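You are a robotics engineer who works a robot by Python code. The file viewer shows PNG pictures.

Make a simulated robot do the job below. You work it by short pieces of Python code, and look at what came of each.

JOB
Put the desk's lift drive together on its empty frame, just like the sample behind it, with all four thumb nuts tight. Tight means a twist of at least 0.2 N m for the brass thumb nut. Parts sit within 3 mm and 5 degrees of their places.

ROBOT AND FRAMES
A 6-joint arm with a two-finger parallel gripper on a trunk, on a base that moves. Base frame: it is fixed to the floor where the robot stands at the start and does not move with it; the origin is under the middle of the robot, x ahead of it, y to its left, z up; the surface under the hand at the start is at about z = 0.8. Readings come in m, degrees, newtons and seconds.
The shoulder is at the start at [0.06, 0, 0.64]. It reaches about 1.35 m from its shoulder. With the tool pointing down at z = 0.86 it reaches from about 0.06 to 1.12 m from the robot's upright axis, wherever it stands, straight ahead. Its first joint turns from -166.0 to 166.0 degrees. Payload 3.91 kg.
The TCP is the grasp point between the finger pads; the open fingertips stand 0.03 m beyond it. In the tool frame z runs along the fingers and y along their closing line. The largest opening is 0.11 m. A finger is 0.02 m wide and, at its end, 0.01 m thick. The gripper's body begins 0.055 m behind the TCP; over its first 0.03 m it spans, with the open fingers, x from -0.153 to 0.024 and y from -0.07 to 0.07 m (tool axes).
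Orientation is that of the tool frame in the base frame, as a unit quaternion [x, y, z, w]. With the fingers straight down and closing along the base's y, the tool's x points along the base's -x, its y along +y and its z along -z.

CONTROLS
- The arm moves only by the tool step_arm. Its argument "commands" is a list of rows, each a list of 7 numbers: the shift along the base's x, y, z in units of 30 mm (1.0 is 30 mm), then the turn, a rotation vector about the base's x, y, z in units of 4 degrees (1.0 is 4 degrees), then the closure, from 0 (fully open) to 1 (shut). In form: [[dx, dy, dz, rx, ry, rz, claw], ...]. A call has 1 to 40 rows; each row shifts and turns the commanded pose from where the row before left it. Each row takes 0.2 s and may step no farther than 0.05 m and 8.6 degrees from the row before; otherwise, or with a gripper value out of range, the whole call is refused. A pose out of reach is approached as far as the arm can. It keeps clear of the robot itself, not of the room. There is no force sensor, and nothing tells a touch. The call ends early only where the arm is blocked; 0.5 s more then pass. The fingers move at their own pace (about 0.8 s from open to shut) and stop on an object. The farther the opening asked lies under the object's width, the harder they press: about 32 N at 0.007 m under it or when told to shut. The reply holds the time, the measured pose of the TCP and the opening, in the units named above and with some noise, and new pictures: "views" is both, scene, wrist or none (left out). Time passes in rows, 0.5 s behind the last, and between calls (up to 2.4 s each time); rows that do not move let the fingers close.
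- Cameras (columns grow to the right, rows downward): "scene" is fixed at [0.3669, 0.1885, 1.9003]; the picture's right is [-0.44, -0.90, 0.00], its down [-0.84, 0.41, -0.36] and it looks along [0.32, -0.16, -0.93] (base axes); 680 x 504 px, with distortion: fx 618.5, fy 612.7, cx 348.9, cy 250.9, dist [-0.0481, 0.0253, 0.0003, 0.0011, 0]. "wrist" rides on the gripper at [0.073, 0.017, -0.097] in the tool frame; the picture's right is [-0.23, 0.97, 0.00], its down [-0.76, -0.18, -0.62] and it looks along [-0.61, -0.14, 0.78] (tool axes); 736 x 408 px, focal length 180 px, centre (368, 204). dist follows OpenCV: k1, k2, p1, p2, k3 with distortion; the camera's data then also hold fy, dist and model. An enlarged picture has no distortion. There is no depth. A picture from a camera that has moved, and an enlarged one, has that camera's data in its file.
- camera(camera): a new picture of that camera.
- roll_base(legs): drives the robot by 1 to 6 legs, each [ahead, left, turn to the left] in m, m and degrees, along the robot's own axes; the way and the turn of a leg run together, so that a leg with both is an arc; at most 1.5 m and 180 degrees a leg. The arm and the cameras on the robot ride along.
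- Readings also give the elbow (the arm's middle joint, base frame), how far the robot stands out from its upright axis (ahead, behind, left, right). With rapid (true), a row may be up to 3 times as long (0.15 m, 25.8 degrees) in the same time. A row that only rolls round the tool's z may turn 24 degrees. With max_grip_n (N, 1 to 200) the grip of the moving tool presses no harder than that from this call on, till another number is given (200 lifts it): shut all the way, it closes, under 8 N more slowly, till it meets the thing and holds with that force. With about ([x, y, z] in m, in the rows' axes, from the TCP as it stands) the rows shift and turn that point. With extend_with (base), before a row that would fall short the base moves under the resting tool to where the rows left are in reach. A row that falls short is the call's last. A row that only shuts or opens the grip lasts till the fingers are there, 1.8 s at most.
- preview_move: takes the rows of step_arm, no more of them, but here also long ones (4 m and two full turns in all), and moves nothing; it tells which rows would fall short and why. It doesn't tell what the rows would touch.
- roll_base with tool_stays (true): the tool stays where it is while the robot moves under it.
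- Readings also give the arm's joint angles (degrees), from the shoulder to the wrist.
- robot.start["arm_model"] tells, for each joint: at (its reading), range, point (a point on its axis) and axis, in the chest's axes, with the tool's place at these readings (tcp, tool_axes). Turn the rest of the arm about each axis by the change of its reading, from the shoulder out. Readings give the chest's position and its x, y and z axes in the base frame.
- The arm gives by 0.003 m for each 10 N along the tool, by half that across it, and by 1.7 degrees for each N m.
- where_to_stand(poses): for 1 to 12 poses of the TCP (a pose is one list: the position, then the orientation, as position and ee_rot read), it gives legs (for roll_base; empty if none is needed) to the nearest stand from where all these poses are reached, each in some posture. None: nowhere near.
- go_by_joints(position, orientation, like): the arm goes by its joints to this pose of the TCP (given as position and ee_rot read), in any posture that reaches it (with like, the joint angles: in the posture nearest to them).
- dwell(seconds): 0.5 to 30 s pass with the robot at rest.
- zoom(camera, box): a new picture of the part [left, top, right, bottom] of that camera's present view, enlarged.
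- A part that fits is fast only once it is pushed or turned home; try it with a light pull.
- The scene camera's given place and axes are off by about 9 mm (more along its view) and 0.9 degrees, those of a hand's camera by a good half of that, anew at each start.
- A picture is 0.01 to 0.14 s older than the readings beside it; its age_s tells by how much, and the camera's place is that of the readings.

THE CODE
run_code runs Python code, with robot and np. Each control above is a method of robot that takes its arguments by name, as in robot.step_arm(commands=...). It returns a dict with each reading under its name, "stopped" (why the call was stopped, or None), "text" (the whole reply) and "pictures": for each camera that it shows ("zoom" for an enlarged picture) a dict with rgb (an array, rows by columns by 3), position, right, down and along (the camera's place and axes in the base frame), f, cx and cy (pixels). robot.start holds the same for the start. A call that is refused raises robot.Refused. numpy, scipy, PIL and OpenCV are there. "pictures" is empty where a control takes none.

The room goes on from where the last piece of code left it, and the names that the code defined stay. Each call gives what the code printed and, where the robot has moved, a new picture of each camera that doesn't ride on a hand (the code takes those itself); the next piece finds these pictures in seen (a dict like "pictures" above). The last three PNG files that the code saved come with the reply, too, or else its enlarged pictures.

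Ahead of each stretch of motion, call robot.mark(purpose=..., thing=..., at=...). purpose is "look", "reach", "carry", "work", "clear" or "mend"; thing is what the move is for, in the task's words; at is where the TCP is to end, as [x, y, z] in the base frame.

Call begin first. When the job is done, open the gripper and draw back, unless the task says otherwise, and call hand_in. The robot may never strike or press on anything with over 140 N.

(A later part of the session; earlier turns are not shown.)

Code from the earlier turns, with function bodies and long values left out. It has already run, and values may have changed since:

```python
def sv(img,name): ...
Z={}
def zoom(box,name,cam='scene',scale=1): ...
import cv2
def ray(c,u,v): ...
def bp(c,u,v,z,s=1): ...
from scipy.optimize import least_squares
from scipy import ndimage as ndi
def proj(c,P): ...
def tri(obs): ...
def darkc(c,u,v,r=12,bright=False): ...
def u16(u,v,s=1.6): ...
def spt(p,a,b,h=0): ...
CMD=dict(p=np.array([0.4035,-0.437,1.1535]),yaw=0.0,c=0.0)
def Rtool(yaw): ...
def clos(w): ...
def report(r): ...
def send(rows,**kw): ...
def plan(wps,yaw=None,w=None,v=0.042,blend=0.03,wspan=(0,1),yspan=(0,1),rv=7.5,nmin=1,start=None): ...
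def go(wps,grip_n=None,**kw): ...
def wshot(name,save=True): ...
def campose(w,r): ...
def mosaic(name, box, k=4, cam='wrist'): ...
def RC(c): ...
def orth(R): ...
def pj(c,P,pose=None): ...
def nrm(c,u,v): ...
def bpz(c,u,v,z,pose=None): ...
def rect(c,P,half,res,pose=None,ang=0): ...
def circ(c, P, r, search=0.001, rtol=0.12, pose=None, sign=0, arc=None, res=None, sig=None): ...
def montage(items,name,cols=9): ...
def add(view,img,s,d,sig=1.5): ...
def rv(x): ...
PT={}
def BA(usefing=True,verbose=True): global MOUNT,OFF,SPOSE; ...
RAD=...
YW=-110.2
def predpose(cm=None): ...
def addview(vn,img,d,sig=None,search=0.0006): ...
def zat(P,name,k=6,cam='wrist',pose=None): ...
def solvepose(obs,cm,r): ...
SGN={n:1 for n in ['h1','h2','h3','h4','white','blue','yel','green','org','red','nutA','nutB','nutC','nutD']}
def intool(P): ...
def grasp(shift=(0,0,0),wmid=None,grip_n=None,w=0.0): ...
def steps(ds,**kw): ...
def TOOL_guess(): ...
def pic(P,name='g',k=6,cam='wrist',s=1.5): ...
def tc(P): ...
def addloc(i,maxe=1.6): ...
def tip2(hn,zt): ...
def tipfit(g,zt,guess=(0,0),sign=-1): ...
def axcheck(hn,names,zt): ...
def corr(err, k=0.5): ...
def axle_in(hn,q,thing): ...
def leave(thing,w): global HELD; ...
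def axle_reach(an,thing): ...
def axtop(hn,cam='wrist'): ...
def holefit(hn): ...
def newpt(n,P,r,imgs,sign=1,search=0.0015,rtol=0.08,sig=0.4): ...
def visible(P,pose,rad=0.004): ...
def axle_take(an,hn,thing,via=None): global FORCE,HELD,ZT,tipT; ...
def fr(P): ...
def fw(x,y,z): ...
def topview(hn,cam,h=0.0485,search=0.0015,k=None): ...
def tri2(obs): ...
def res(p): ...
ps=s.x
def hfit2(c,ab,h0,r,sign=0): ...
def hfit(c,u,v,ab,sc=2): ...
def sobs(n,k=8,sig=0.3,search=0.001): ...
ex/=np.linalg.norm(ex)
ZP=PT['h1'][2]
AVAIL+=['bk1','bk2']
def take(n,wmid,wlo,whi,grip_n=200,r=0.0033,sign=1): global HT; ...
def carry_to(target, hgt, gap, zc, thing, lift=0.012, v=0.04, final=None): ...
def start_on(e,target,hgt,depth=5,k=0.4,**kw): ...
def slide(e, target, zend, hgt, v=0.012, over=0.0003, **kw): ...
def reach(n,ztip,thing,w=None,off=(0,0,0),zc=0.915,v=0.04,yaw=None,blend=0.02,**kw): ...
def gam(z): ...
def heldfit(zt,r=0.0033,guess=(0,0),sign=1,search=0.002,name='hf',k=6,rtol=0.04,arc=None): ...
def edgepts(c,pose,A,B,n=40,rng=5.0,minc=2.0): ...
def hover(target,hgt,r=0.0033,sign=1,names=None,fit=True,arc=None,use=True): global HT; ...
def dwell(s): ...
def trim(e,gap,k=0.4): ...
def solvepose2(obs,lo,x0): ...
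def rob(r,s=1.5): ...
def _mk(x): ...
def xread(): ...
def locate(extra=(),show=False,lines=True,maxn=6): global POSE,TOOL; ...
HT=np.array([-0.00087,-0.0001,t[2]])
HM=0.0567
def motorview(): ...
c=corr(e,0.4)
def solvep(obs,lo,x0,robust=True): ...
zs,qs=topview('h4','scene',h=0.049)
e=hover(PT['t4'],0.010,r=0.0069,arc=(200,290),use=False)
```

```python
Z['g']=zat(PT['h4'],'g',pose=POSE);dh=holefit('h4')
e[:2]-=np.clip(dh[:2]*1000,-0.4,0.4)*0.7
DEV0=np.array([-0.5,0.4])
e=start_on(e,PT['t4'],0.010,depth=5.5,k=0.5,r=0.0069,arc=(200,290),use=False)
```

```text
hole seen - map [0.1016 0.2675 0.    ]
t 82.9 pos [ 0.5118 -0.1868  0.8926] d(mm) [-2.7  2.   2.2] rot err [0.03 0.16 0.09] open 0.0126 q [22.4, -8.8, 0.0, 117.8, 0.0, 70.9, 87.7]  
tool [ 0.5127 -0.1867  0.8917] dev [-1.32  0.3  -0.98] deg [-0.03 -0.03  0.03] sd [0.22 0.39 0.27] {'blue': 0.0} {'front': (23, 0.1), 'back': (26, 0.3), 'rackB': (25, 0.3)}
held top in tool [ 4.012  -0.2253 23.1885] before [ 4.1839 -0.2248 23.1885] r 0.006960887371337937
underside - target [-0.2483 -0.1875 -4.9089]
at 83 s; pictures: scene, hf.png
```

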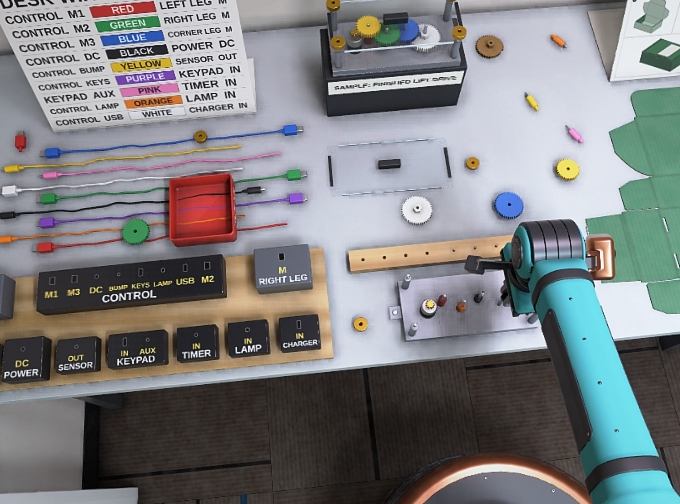

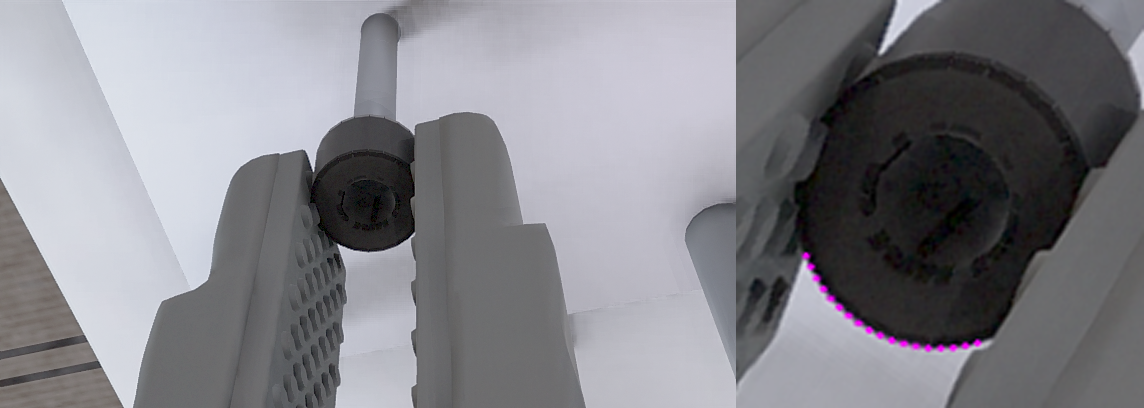

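```python
e=slide(e,PT['t4'],ZP,0.010,over=0.0008,fit=False)
out=[]
for n in ['blue','yel']:
    z=gam(zat(PT[n]-[0,0,0.008],'t',k=6,pose=POSE));Z['under_'+n]=z
    u,v=pj(z,PT[n]-[0,0,0.008])[0].astype(int);print(n,u,v)
    out.append(cv2.resize(z['rgb'][max(v-110,0):v+110,max(u-150,0):u+150],(750,550),interpolation=cv2.INTER_CUBIC))
sv(np.hstack(out),'under.png')
def teeth(c,P,pose=None,r0=0.015,r1=0.034,N=None,rr=None,arc=None,col=None):
    res=0.00008;im,n=rect(c,P,r1+0.002,res,pose)
    th=np.linspace(0,2*np.pi,1440,endpoint=False);g=im.astype(float)
    ref=np.median(g[n-40:n+40,n+140:n+170].reshape(-1,3),0) if col is None else col
    d=np.linalg.norm(g-ref,axis=2);best=None
    for r in (np.arange(r0,r1,0.0002) if rr is None else [rr]):
        s=ndi.map_coordinates(d,[n-r/res*np.sin(th),n+r/res*np.cos(th)],order=1)
        if arc is not None:
            m=((np.degrees(th)-arc[0])%360)<arc[1]-arc[0];s=(s-s[m].mean())*m
        F=np.fft.rfft(s-s.mean());k=N or 9+np.argmax(np.abs(F[9:70]))
        if best is None or abs(F[k])>best[0]: best=(abs(F[k]),k,r,np.degrees(-np.angle(-F[k]))/k%(360/k))
    return best,im
for n,zt in [('white',-0.010),('blue',0),('yel',0),('green',0)]:
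    P=PT[n]+[0,0,zt];z=zat(P,'sg_'+n,k=8,cam='scene');b,im=teeth(z,P);print(n,b)
    if n=='white':
        im,k=rect(z,PT[n],0.012,0.00005,ang=YW);sv(im,'hex.png')
```

```text
t 84.1 pos [ 0.5123 -0.1855  0.8472] d(mm) [-2.7  3.3  1.7] rot err [0.   0.   0.09] open 0.0126 q [22.4, -7.5, 0.0, 121.4, 0.0, 66.0, 87.8]  
tool [ 0.513  -0.1868  0.8479] dev [-1.53  0.26  0.05] deg [-0.05 -0.04  0.  ] sd [0.13 0.35 0.21] {'blue': 0.0} {'front': (19, 0.1), 'back': (25, 0.3), 'rackB': (18, 0.2)}
underside - target [-0.254  -0.0929  0.2285]
blue 367 203
yel 367 203
white (np.float64(27976.346167098352), np.int64(46), np.float64(0.03020000000000004), np.float64(3.893039108330913))
blue (np.float64(55330.74215713049), np.int64(43), np.float64(0.02660000000000003), np.float64(6.497228965995642))
yel (np.float64(69446.68586618477), np.int64(35), np.float64(0.021000000000000015), np.float64(7.879768249878934))
green (np.float64(32375.78077215004), np.int64(40), np.float64(0.02400000000000002), np.float64(6.813128208051891))
at 84 s; pictures: scene, under.png, hex.png
```

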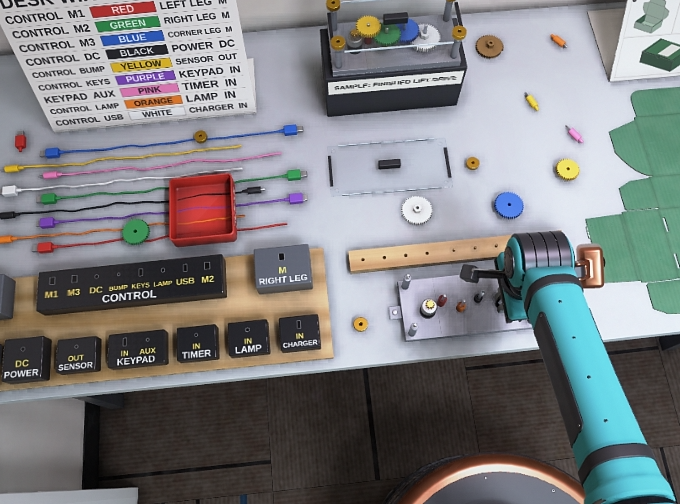

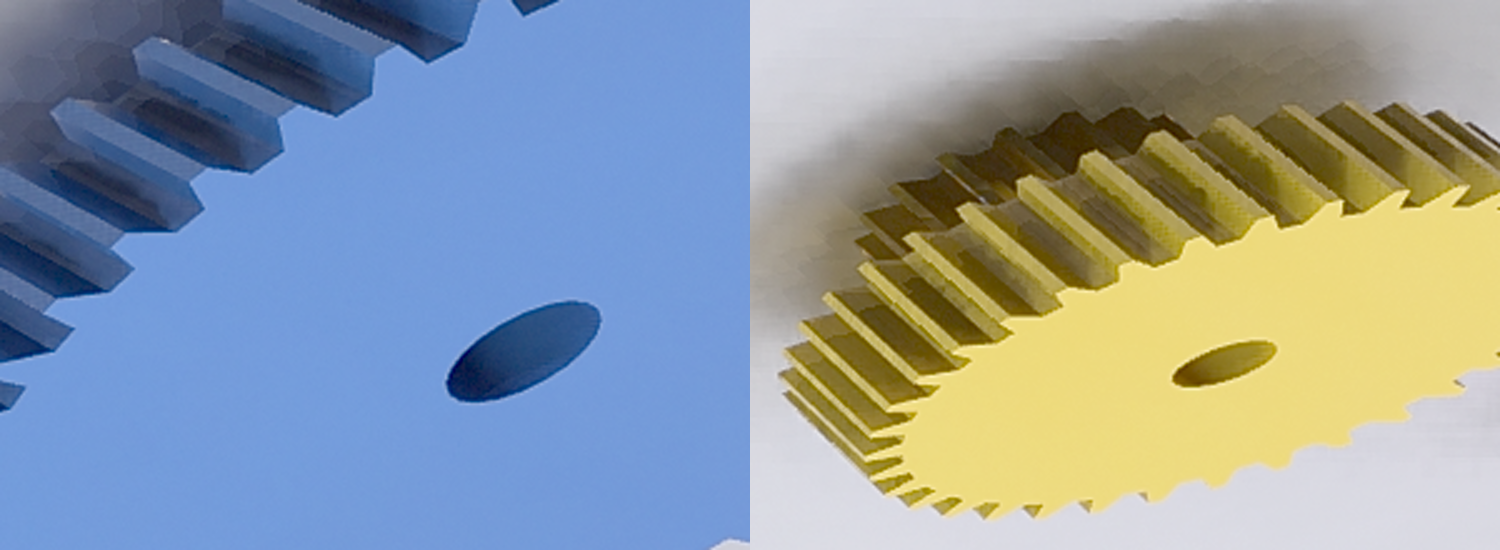

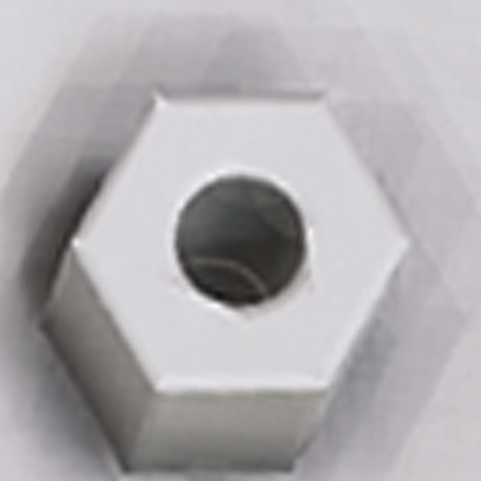

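```python
out=[]
for n,zt in [('white',-0.010),('blue',0),('yel',0),('green',0)]:
    z=Z['sg_'+n];im,k=rect(z,PT[n]+[0,0,zt],0.034,0.0001,ang=YW)
    for rr in (20,25,30): cv2.circle(im,(k,k),rr*10,(255,0,255),1,cv2.LINE_AA)
    out.append(im)
sv(np.vstack([np.hstack(out[:2]),np.hstack(out[2:])]),'gears.png')
out=[]
for n in ['blue','yel']:
    z=Z['under_'+n];im,k=rect(z,PT[n]-[0,0,0.017],0.016,0.00005,ang=YW)
    for rr in (10,12): cv2.circle(im,(k,k),rr*20,(255,0,255),1,cv2.LINE_AA)
    out.append(im)
sv(np.hstack(out),'under.png');sv(Z['under_blue']['rgb'],'ub.png')
```

```text
at 84 s; pictures: gears.png, under.png, ub.png
```

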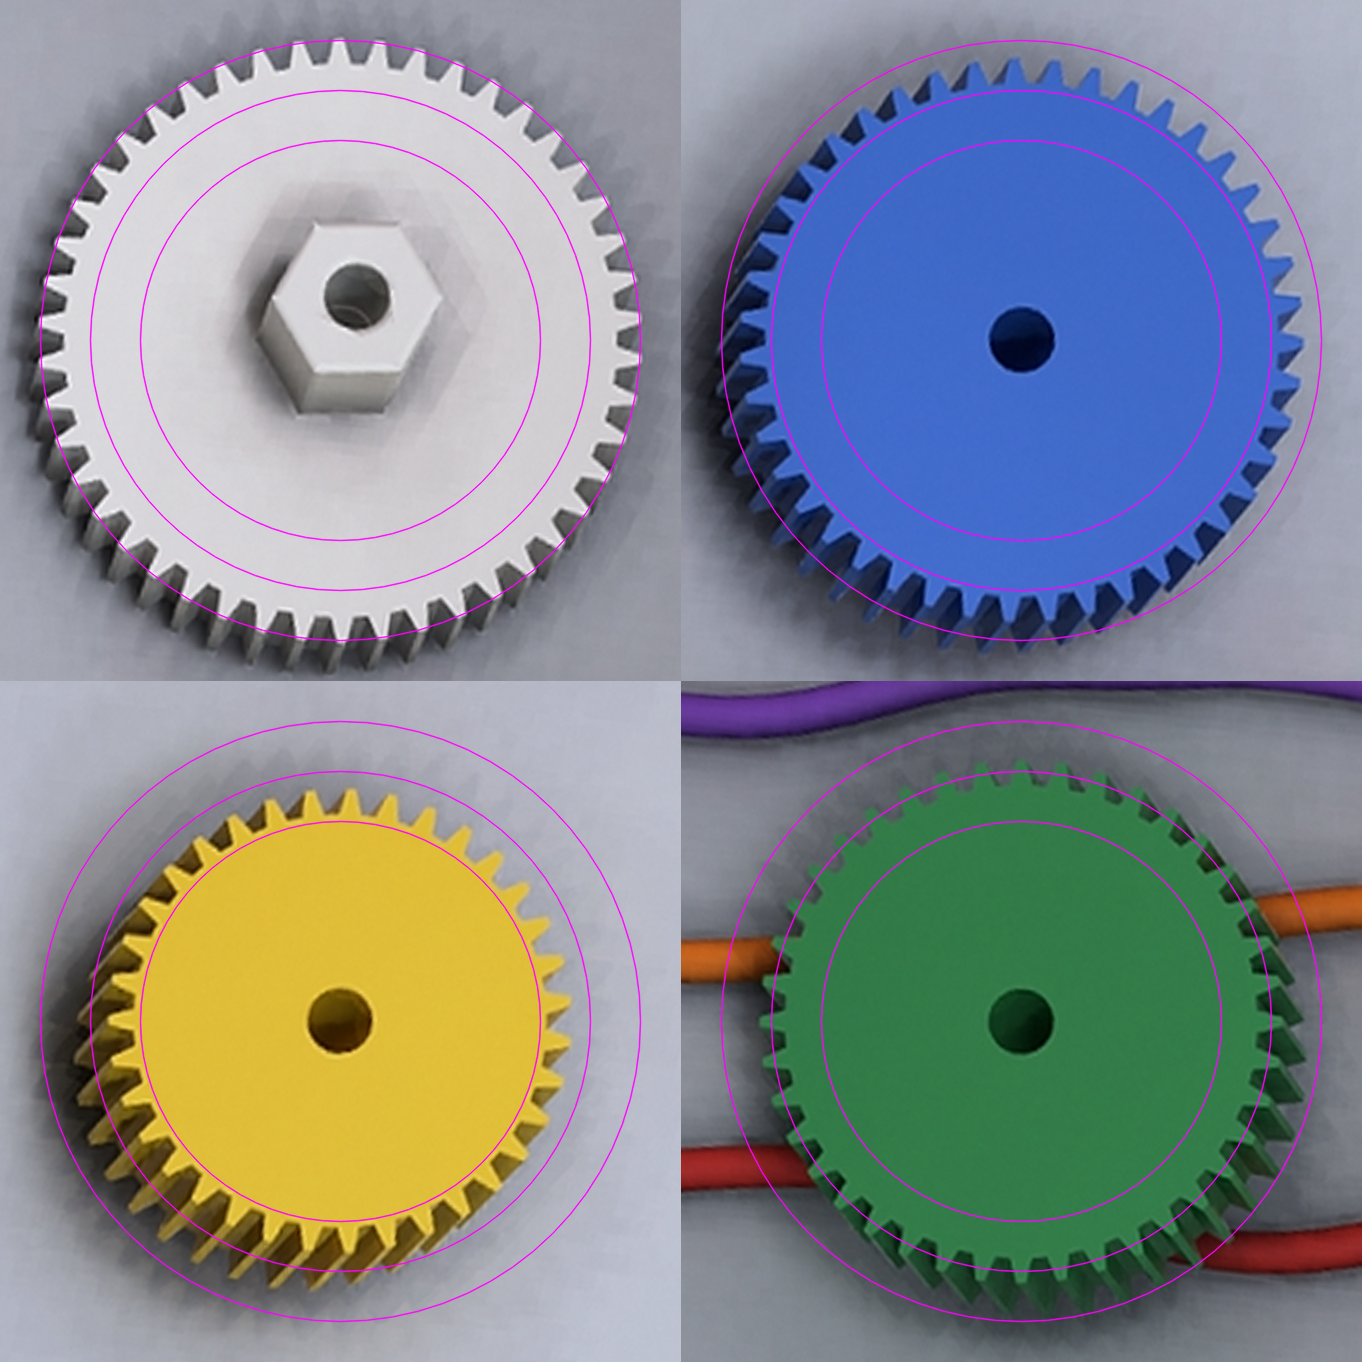

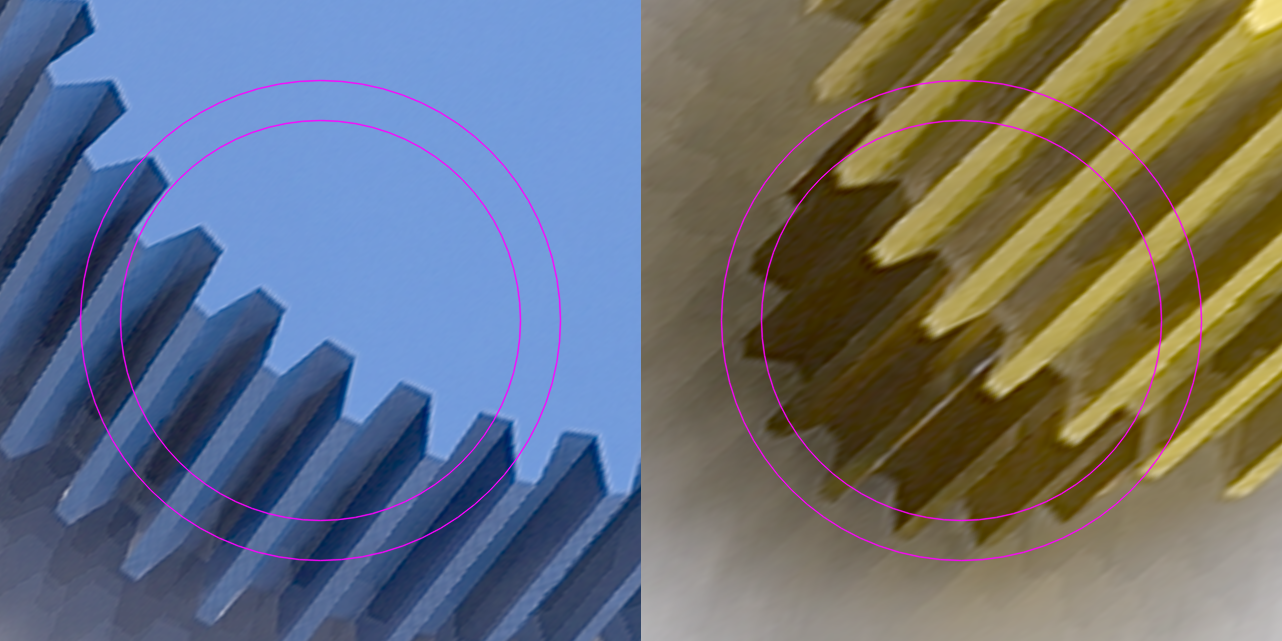

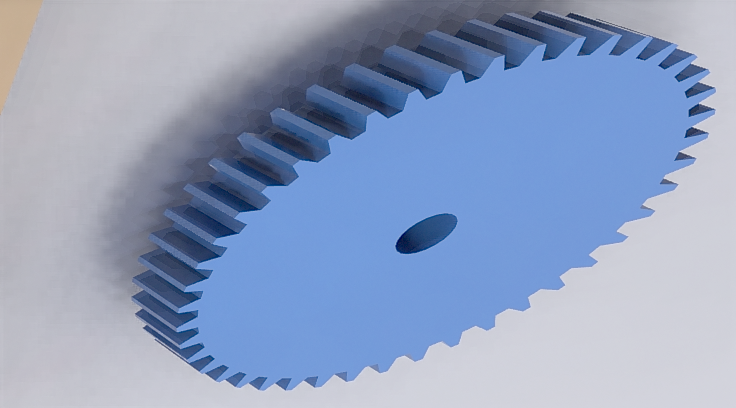

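```python
leave('second black spacer',0.027)
AVAIL.remove('white')
BIAS=np.array([-0.0006,0.0003,-0.0008])
reach('white',PT['white'][2]-0.0072,'white gear',zc=0.922)
locate(['white']);print(intool(PT['white'])*1000)
its=[]
for hn in ['h1','h2','h3','h4']:
    zs,qs=topview(hn,'scene',h=0.049);print(hn,'scene',(qs['P']-PT[hn])*1000)
montage(its,'mont.png')
im,k=rect(Z['s4'],spt(ps,*(fr(PT['h4'])[:2]/1000),0.0284),0.012,0.00005,ang=YW);sv(im,'hex.png')
```

```text
t 84.9 pos [ 0.5127 -0.1852  0.8462] d(mm) [-2.3  3.6  0.7] rot err [0.03 0.16 0.09] open 0.0269 q [22.4, -7.4, 0.0, 121.5, 0.0, 65.9, 87.7]  
t 88.2 pos [ 0.7505 -0.1403  0.8383] d(mm) [0.1 3.4 0.5] rot err [0.   0.   0.09] open 0.0269 q [11.5, 12.6, 0.0, 99.4, 0.0, 67.8, 98.5]  
tool [ 0.7494 -0.1416  0.8369] dev [-0.59  0.37 -3.12] deg [-0.02  0.08  0.09] sd [0.13 0.11 0.28] {'r4': 0.3, 'r3': 0.2, 'r2': 0.4, 'r1': 0.2} {'back': (8, 0.9), 'rackB': (16, 0.9)}
top in tool [-0.0529  0.0397 20.4815] tips above plate -7.515384212019027
tool [ 0.7493 -0.1417  0.8371] dev [-0.71  0.34 -2.99] deg [-0.03 -0.03  0.05] sd [0.08 0.1  0.19] {'white': 0.3, 'r4': 0.5, 'r3': 0.2, 'r2': 0.4, 'r1': 0.1} {'back': (8, 1.2), 'rackB': (16, 1.1)}
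[ 0.013   0.1068 20.6116]
h1 scene [-0.5335  0.2155 49.    ]
h2 scene [-0.4847  0.1076 48.9874]
h3 scene [ 0.2294 -0.9442 49.    ]
h4 scene [-1.4899  1.4824 49.    ]
at 88 s; pictures: scene, g.png, mont.png, hex.png
```

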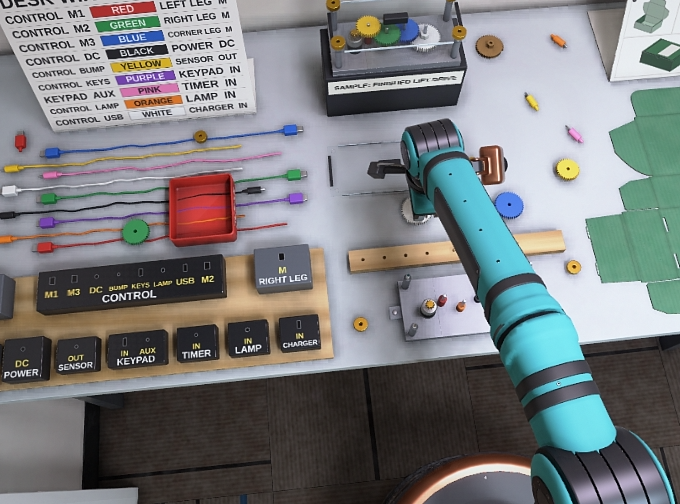

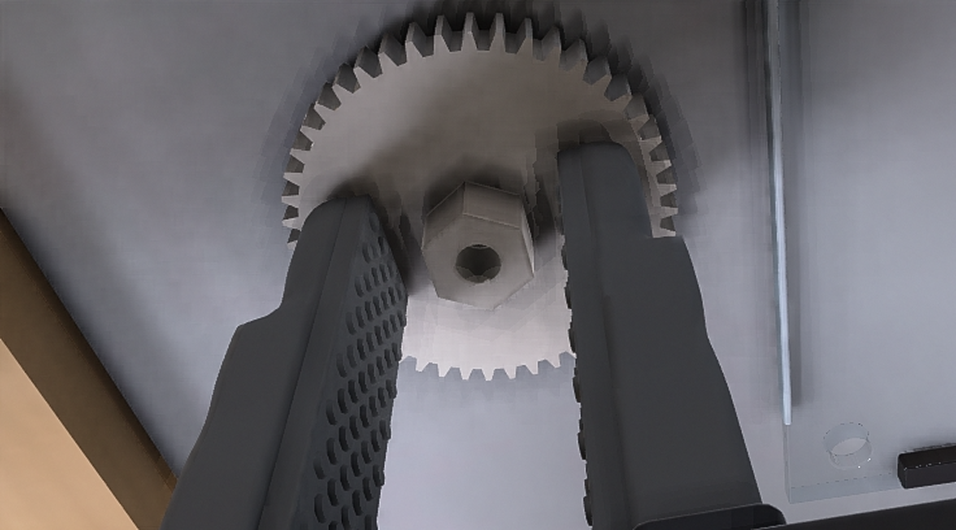

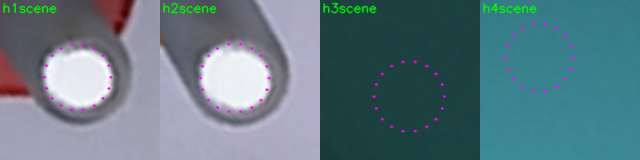

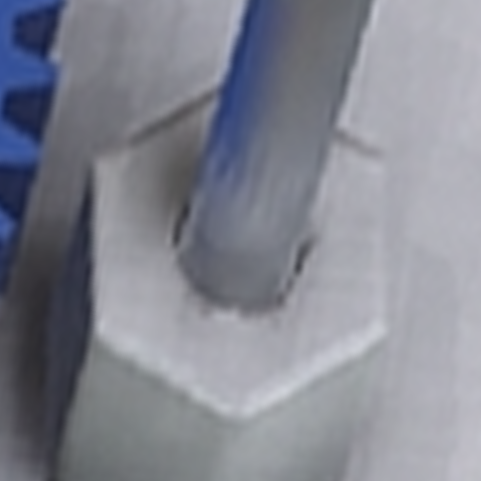

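```python
for k in '1234': PT['t'+k]=PT['h'+k]+[-0.0002,0.00005,0.049]
def carry_to(target,hgt,gap,zc,thing,lift=0.012,v=0.04,final=None,yaw=None,via=None,blend=0.018):
    yw=CMD['yaw'] if yaw is None else yaw
    e=tc(target+[0,0,gap+hgt]-Rtool(yw)@HT);p=CMD['p'].copy()
    robot.mark(purpose='carry',thing=thing,at=[float(x) for x in (final if final is not None else e+OFF)])
    zc=zc+hgt+HT[2]-OFF[2]
    rows=plan([p+[0,0,lift]],v=0.012);st=dict(p=p+[0,0,lift],yaw=CMD['yaw'],c=CMD['c'])
    rows+=plan([[p[0],p[1],zc]]+([] if via is None else [[*q[:2],zc] for q in via])+[[e[0],e[1],zc],e],start=st,blend=blend,v=v,yaw=yw,yspan=(0.1,0.9))
    return send(rows)
take('white',0.021,0.011,0.016,r=0.0032);HELD=(0.031,HT[2],HT[2]+0.018)
carry_to(PT['t4'],0.018,0.006,ZP+0.074,'white gear',final=[*PT['h4'][:2],ZP+0.028+HT[2]],yaw=YW-30)
e=hover(PT['t4'],0.018,r=0.0032)
wshot('v')
```

```text
t 88.8 pos [ 0.7506 -0.1401  0.8386] d(mm) [0.2 3.6 0.8] rot err [0.03 0.16 0.09] open 0.0159 q [11.5, 12.6, 0.0, 99.3, 0.0, 67.9, 98.5]  
tool [ 0.7494 -0.1415  0.8372] dev [-0.54  0.53 -2.87] deg [-0.01  0.08  0.1 ] sd [0.13 0.11 0.28] {'r4': 0.3, 'r3': 0.1, 'r2': 0.6, 'r1': 0.2} {'back': (8, 0.9), 'rackB': (17, 1.0)}
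held top in tool [-0.2255  0.0438 20.7276] was [-0.224   0.05   20.7277] r 0.0032278126996135937
t 92.0 pos [ 0.5147 -0.1823  0.9087] d(mm) [-0.8  2.3  2. ] rot err [-0.12  0.32 -0.18] open 0.0159 q [21.9, -9.1, 0.0, 116.3, -0.1, 72.8, 118.5]  
tool [ 0.5148 -0.1833  0.9081] dev [-0.32 -0.48 -0.81] deg [-0.2   0.08 -0.1 ] sd [0.16 0.15 0.18] {'nutC': 0.5, 'blue': 0.1, 'yel': 0.1} {'front': (14, 0.5), 'back': (26, 0.4), 'right': (5, 0.3), 'rackB': (20, 0.7)}
held top in tool [-0.2294 -0.0161 20.7275] before [-0.2255  0.0438 20.7276] r 0.003248083293621033
underside - target [ 0.1795 -0.8715  5.9878]
at 92 s; pictures: scene, hf.png, v.png
```

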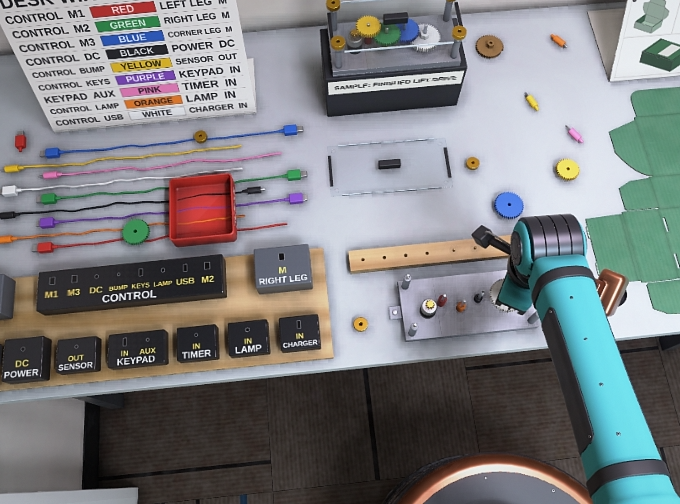

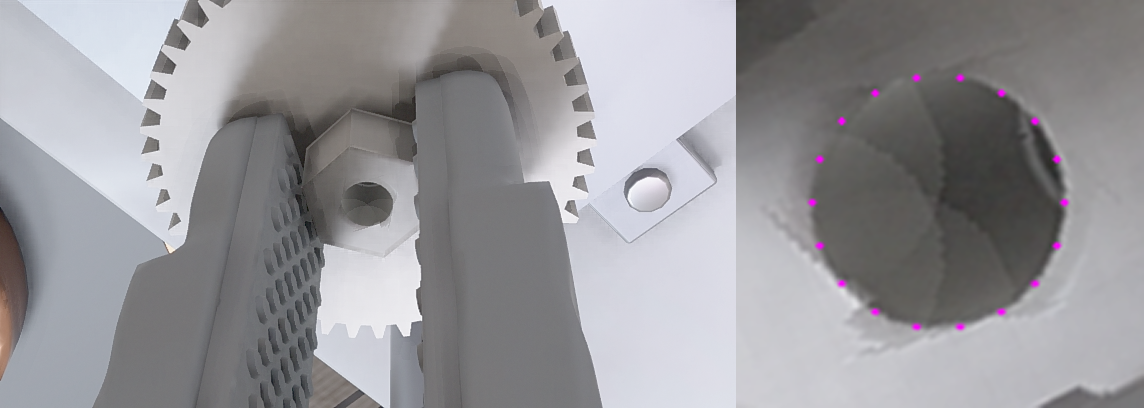

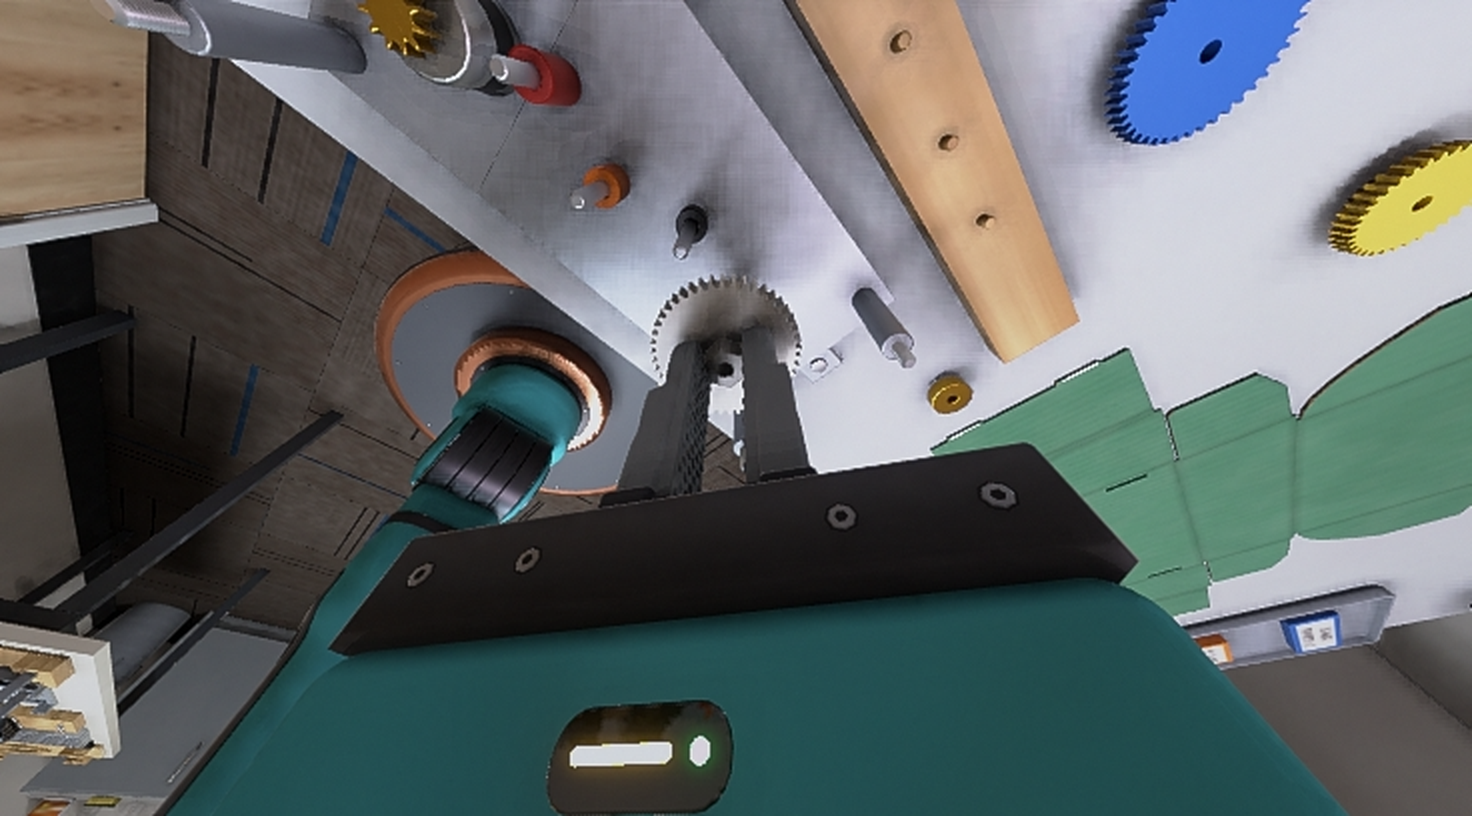

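```python
its=[]
for hn in ['h2','h3']:
    zw,qw=topview(hn,'wrist',search=0.001);print(hn,'wrist',(qw['P']-PT[hn])*1000)
montage(its,'mont.png')
e=start_on(e,PT['t4'],0.018,depth=5.5,k=0.5,r=0.0032,use=False)
```

```text
h2 wrist [-0.0291  0.0354 49.    ]
h3 wrist [-0.1689  0.2073 49.    ]
t 93.3 pos [ 0.5134 -0.1815  0.8962] d(mm) [-2.   2.6  1. ] rot err [-0.08  0.22 -0.18] open 0.0159 q [21.7, -9.0, 0.0, 117.5, -0.1, 71.4, 118.6]  
tool [ 0.5139 -0.182   0.8971] dev [-1.06  0.38 -0.39] deg [-0.2   0.03 -0.11] sd [0.18 0.21 0.29] {'nutC': 0.4, 'blue': 0.1} {'front': (13, 0.5), 'back': (25, 0.3), 'right': (6, 0.4), 'rackB': (20, 0.7)}
held top in tool [-0.2358 -0.0288 20.7275] before [-0.2294 -0.0161 20.7275] r 0.0032551153575216115
underside - target [-0.6145  0.4151 -5.0766]
at 93 s; pictures: scene, mont.png, hf.png
```

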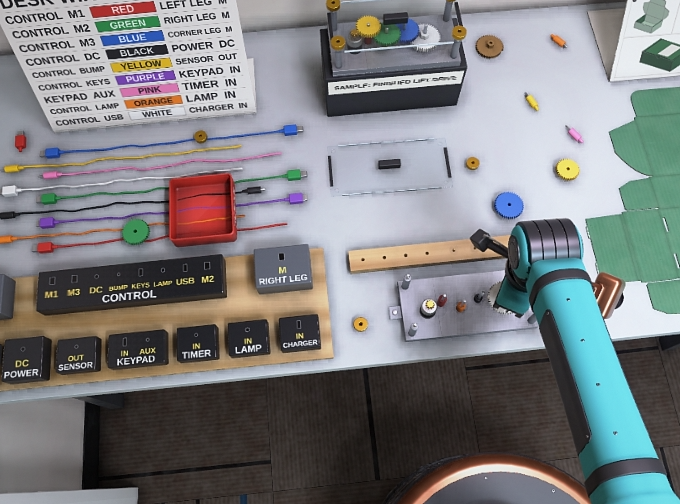

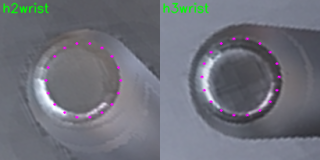

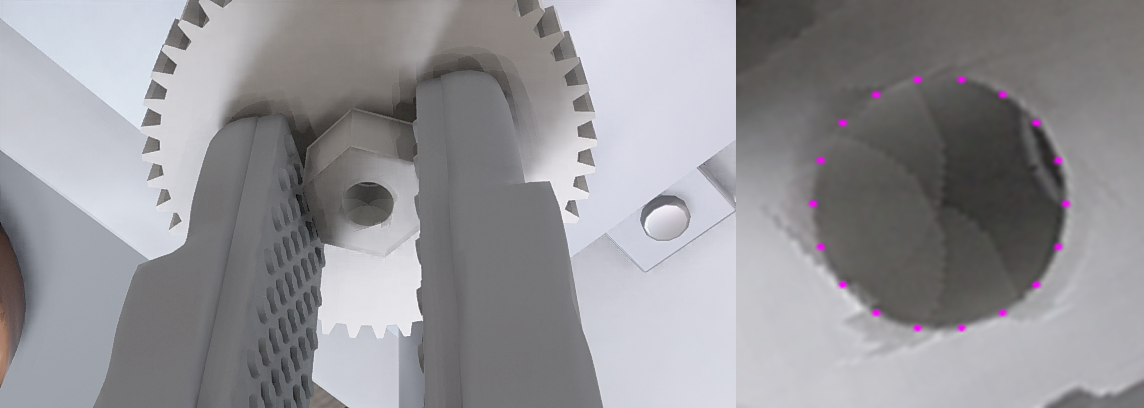

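```python
e=slide(e,PT['t4'],ZP+0.010,0.018,over=0.001,fit=False)
pic(PT['h4']+[0,0,0.02],'p1',k=3,s=1.3)
```

```text
t 94.6 pos [ 0.5147 -0.1811  0.864 ] d(mm) [-1.4  3.4  3.7] rot err [-0.25  0.03 -0.03] open 0.0159 q [21.7, -8.0, 0.0, 120.1, -0.1, 67.7, 118.6]  
tool [ 0.5145 -0.1827  0.8634] dev [-1.17  0.07  0.85] deg [-0.1  -0.04 -0.06] sd [0.15 0.32 0.23] {'blue': 0.0} {'front': (20, 0.3), 'back': (24, 0.5), 'right': (5, 0.5), 'rackB': (19, 0.3)}
underside - target [-0.183  -0.1607  0.238 ]
at 95 s; pictures: scene, p1.png
```

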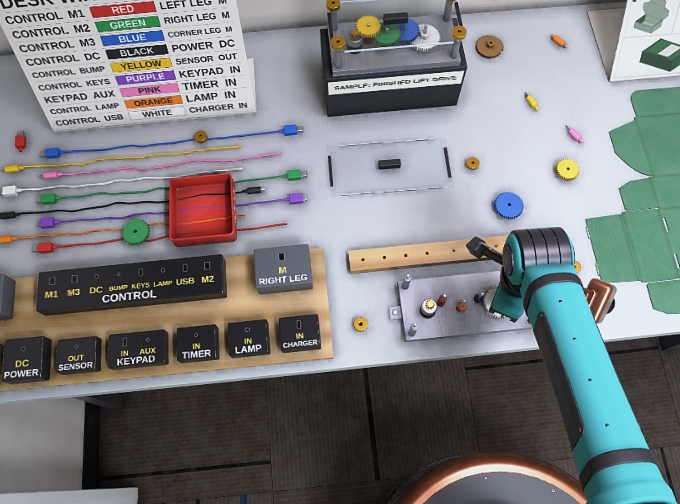

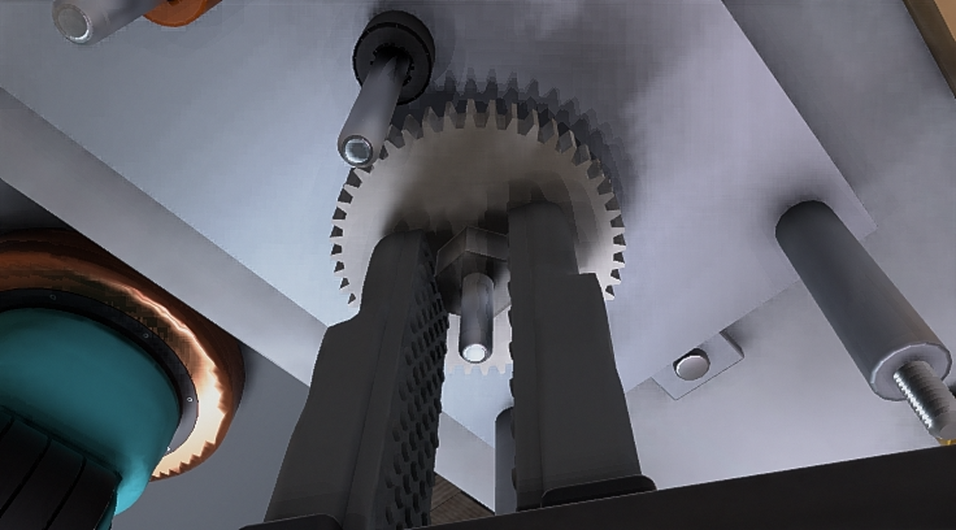

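```python
its=[]
for i,x in enumerate([110.8,150.9,190.9,230.8]):
    n=f'pg{i}';P=fw(x,159.75,9.9);ob=[]
    for img in ['m1','m2','fing2','r1']:
        c=Z[img]
        if (img,i) in [('m1',1),('m2',2),('fing2',2)]: continue
        q=circ(c,P,0.0018,search=0.0008,rtol=0.15);its.append((f"{n}{img} {q['r']*1000:.2f}",q['vis']))
z=zat(fw(170,160,8),'t',k=8,cam='scene');sv(z['rgb'],'s.png')
montage(its,'mont.png',cols=7)
leave('white gear',0.028)
AVAIL.remove('blue')
reach('blue',PT['blue'][2]-0.0085,'blue gear',w=0.070,zc=0.925,wspan=(0.25,0.7))
locate(['blue']);print(intool(PT['blue'])*1000)
```

```text
t 95.1 pos [ 0.5148 -0.181   0.8639] d(mm) [-1.3  3.5  3.6] rot err [-0.25  0.03 -0.03] open 0.0286 q [21.7, -8.0, 0.0, 120.2, -0.1, 67.6, 118.7]  
t 98.2 pos [ 0.6775 -0.3048  0.8363] d(mm) [-1.4  1.3  0.8] rot err [0.14 0.29 0.19] open 0.0695 q [26.2, 11.4, 0.0, 101.0, 0.1, 67.6, 113.8]  
tool [ 0.6783 -0.3059  0.8363] dev [-0.16 -1.52 -1.48] deg [ 0.05  0.1  -0.  ] sd [0.88 1.16 0.78] {} {'back': (12, 1.6), 'rackB': (11, 0.8)}
top in tool [ 0.8422 -1.6476 20.8215] tips above plate -8.11370800565192
tool [ 0.6785 -0.3056  0.8363] dev [-0.02 -1.19 -1.54] deg [ 0.06  0.1  -0.  ] sd [0.35 0.18 0.59] {'blue': 0.0} {'back': (12, 1.7), 'rackB': (11, 0.7)}
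[ 0.5236 -1.4718 20.7631]
at 98 s; pictures: scene, s.png, mont.png, g.png
```

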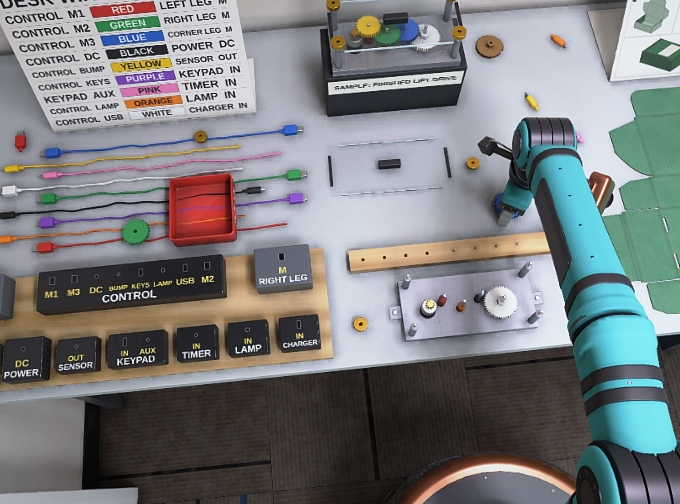

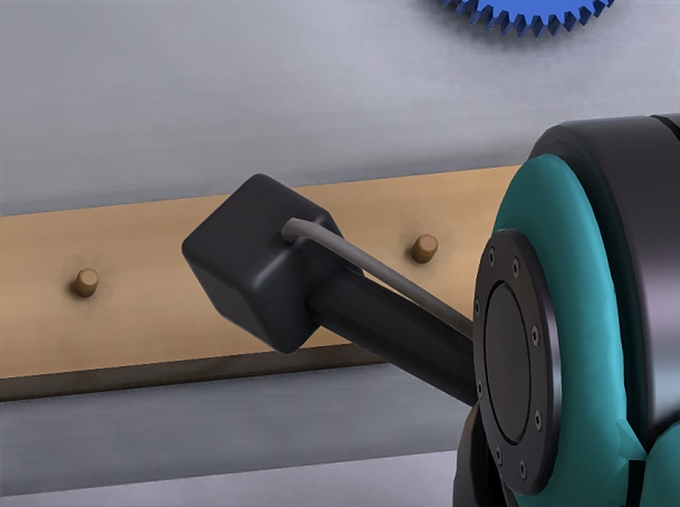

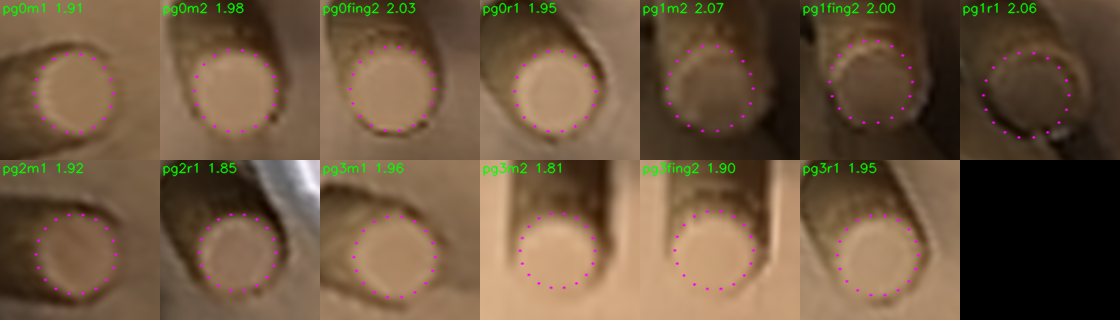

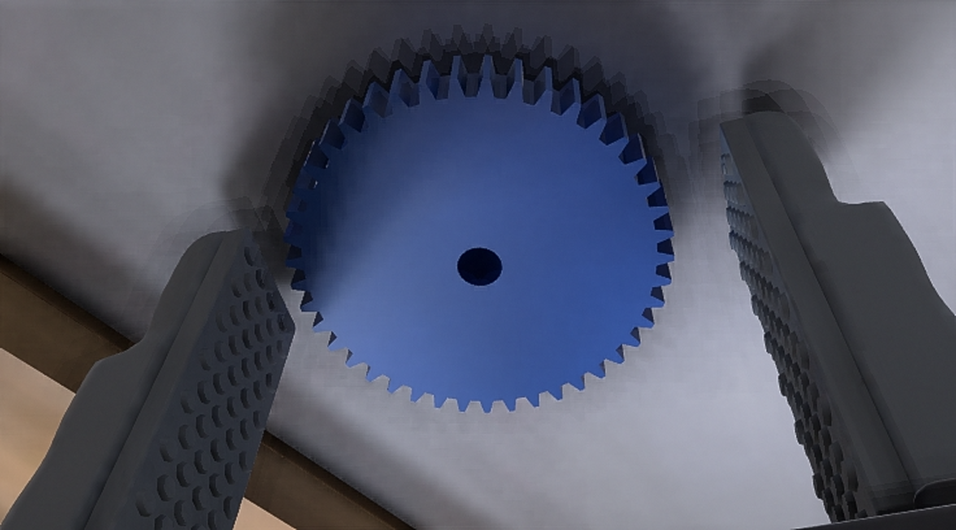

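```python
PG={}
for i,x,imgs in [(0,110.8,['m1','m2','fing2','r1']),(2,190.9,['m1','r1']),(3,230.8,['m1','m2','fing2','r1'])]:
    ob=[(Z[img],circ(Z[img],fw(x,159.75,9.9),0.00195,search=0.0008,rtol=0.08)['uv']) for img in imgs]
    P,e_=tri2(ob);PG[i]=P;print(i,fr(P),e_)
zz=(PG[0][2]+PG[3][2])/2
for i in range(4):
    P=PG[0]+(PG[3]-PG[0])*i/3;P[2]=zz;PT[f'pg{i}']=P;RAD[f'pg{i}']=0.00195;SGN[f'pg{i}']=0;AVAIL.append(f'pg{i}')
locate(['blue'],show=True);print(intool(PT['blue'])*1000)
its=[]
for hn in ['h3','h4']:
    zs,qs=topview(hn,'scene',h=0.049);print(hn,'scene',(qs['P']-PT[hn])*1000)
pic(fw(150,55,25),'s',k=7,cam='scene',s=1.3)
```

```text
0 [111.4295 159.7326   9.7292] [np.float64(0.05), np.float64(0.03), np.float64(0.13), np.float64(0.04)]
2 [191.5817 159.9389   9.6455] [np.float64(0.0), np.float64(0.0)]
3 [231.6321 159.901    9.5968] [np.float64(0.04), np.float64(0.03), np.float64(0.15), np.float64(0.11)]
tool [ 0.6784 -0.3061  0.8359] dev [-0.05 -1.7  -1.87] deg [0.21 0.14 0.01] sd [0.18 0.1  0.27] {'blue': 3.3, 'pg2': 0.3, 'pg1': 0.6, 'pg0': 0.5} {'back': (12, 1.9), 'rackB': (11, 0.2)}
[ 0.8458 -1.8    20.4373]
h3 scene [-0.4876 -0.0056 49.    ]
h4 scene [-0.5083  0.539  49.    ]
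at 98 s; pictures: mont.png, s.png
```

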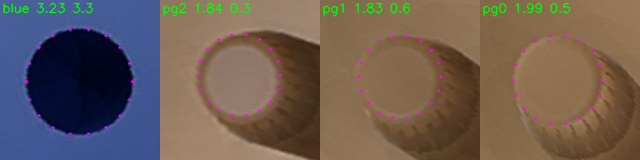

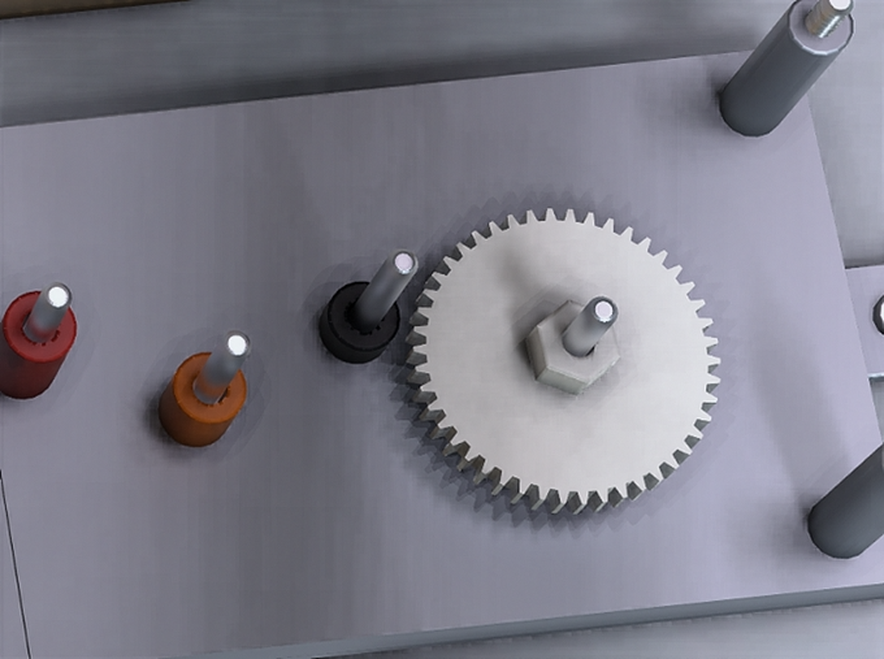

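```python
_solvep=solvep
def solvep(obs,lo,x0,robust=True):
    pg=[PT[f'pg{i}'] for i in range(4)]
    obs=[(c,P,uv,max(sg,2.5) if any(P is q for q in pg) else sg) for c,P,uv,sg in obs]
    return _solvep(obs,lo,x0,robust)
locate(['blue'])
def take(n,wmid,wlo,whi,grip_n=200,r=0.0033,sign=1,k=6):
    global HT
    if n in AVAIL: AVAIL.remove(n)
    t0=intool(PT[n]);z0=TOOL[0][2];d=TOOL[1][:,1]*t0[1]*0.65;d[2]=0
    rr=grasp(d if np.linalg.norm(d)>0.0008 else np.zeros(3),wmid=wmid,grip_n=grip_n)
    assert wlo<rr['opening']<whi,'bad grip'
    locate();t=intool(PT[n]);HT,q=heldfit(t[2],r=r,guess=(t[0],0),sign=sign,k=k);print('held top in tool',HT*1000,'was',t*1000,'before',t0*1000,'r',q['r'])
take('blue',0.064,0.048,0.058,r=0.0032,k=4);HELD=(0.029,HT[2],HT[2]+0.017);h0=Z['hf']
carry_to(PT['t3'],0.017,0.006,ZP+0.076,'blue gear',final=[*PT['h3'][:2],ZP+0.027+HT[2]])
e=hover(PT['t3'],0.017,r=0.0032)
def cmp_held(h0):
    P=TOOL[0]+TOOL[1]@HT;z=gam(zat(P,'t',pose=POSE,k=4));sv(np.hstack([h0['rgb'],z['rgb']]),'cmp.png');print(h0['cx'],h0['cy'],z['cx'],z['cy'])
cmp_held(h0)
```

```text
tool [ 0.6782 -0.3057  0.8358] dev [-0.32 -1.34 -2.02] deg [0.14 0.11 0.03] sd [0.17 0.11 0.28] {'blue': 0.1, 'pg2': 2.1, 'pg1': 2.1, 'pg0': 0.9} {'back': (12, 2.2), 'rackB': (11, 0.4)}
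t 100.6 pos [ 0.6784 -0.3029  0.8371] d(mm) [0.1 2.5 1.6] rot err [0.14 0.29 0.19] open 0.0509 q [26.2, 11.4, 0.0, 101.1, 0.2, 67.5, 113.8]  
tool [ 0.6783 -0.3057  0.8363] dev [ 0.41 -2.03 -1.5 ] deg [0.18 0.06 0.03] sd [0.31 0.26 0.43] {'pg2': 1.5, 'pg1': 1.7, 'pg0': 2.8, 'r4': 0.1} {'back': (14, 1.1), 'rackB': (10, 0.6)}
held top in tool [ 0.2178 -0.2229 20.8085] was [ 0.6945 -1.4763 20.8084] before [ 0.8341 -1.3809 20.2858] r 0.0032211854675783737
t 103.6 pos [ 0.5385 -0.1538  0.9053] d(mm) [-2.   1.4 -0.5] rot err [ 0.11  0.04 -0.03] open 0.0509 q [17.9, -7.9, 0.0, 115.4, 0.1, 72.4, 122.3]  
tool [ 0.5381 -0.1549  0.9053] dev [-1.97 -1.44 -2.71] deg [ 0.03 -0.05  0.04] sd [0.24 0.23 0.32] {'pg1': 1.6, 'pg0': 1.4, 'pg2': 1.0, 'pg3': 1.4, 'yel': 0.1} {'front': (13, 0.1), 'back': (30, 0.4), 'right': (5, 0.6), 'rackB': (26, 0.6)}
held top in tool [ 0.2207 -0.2231 20.8085] before [ 0.2178 -0.2229 20.8085] r 0.003232822920333084
underside - target [-1.3335 -1.7136  4.0907]
389.6 284.0 390.4 282.0
at 104 s; pictures: scene, hf.png, cmp.png
```

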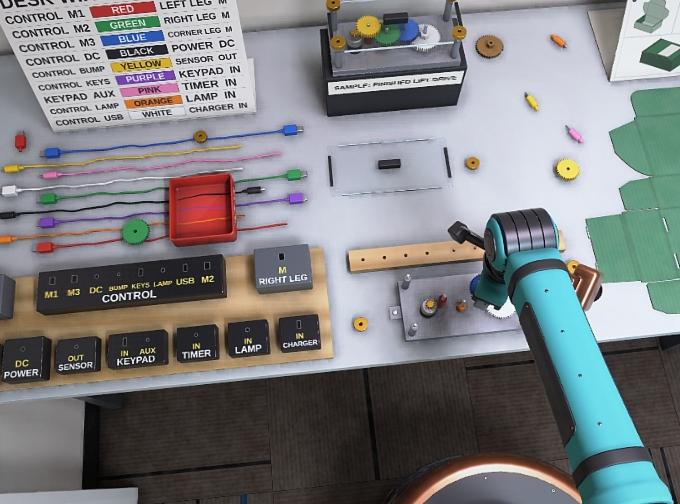

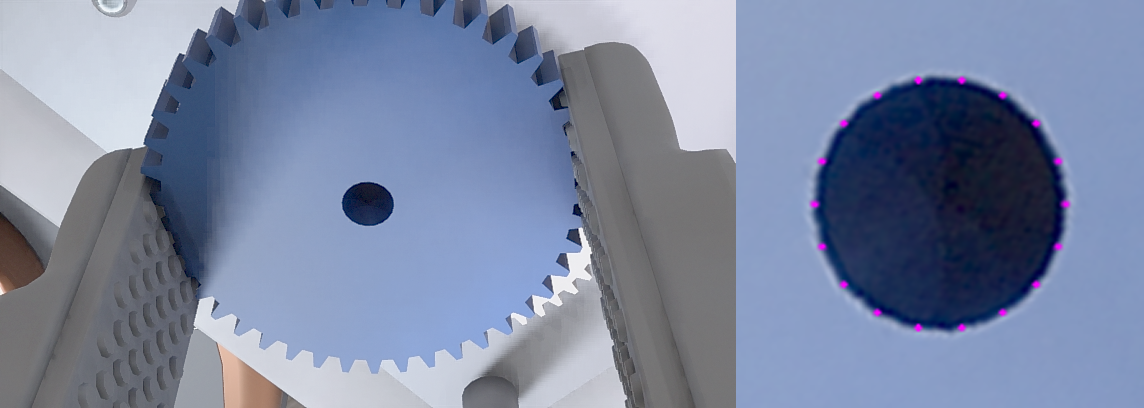

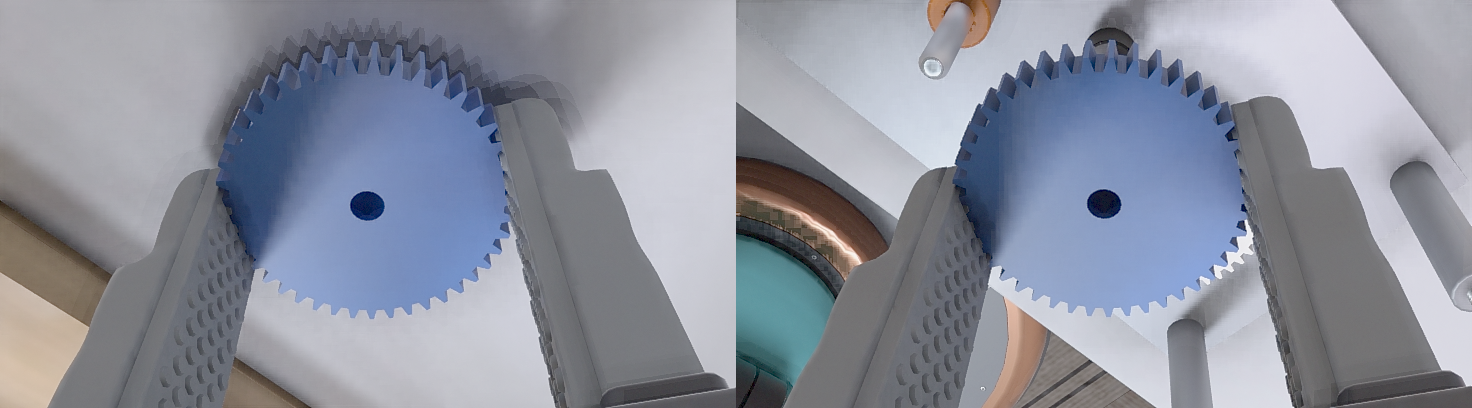

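```python
trim(e,2.5,k=0.4)
e=hover(PT['t3'],0.017,fit=False)
its=[]
for hn in ['h1','h2']:
    zw,qw=topview(hn,'wrist',search=0.001);print(hn,'wrist',(qw['P']-PT['t'+hn[1]])*1000)
montage(its,'mont.png')
```

```text
t 104.3 pos [ 0.5401 -0.1504  0.9054] d(mm) [-1.1  3.8  1.2] rot err [ 0.11  0.04 -0.03] open 0.0509 q [17.5, -7.9, 0.0, 115.4, 0.1, 72.4, 122.6]  
tool [ 0.539  -0.1526  0.905 ] dev [-1.84 -0.15 -1.42] deg [-0.01 -0.02  0.  ] sd [0.24 0.24 0.33] {'pg1': 1.4, 'pg0': 2.4, 'pg2': 1.5, 'pg3': 1.5, 'yel': 0.1} {'front': (12, 0.1), 'back': (30, 0.4), 'right': (5, 0.2), 'rackB': (26, 0.5)}
underside - target [-0.4774  0.5227  3.7927]
h1 wrist [ 0.053  -0.0006  0.    ]
h2 wrist [-0.1628 -0.5517  0.    ]
at 104 s; pictures: scene, mont.png
```

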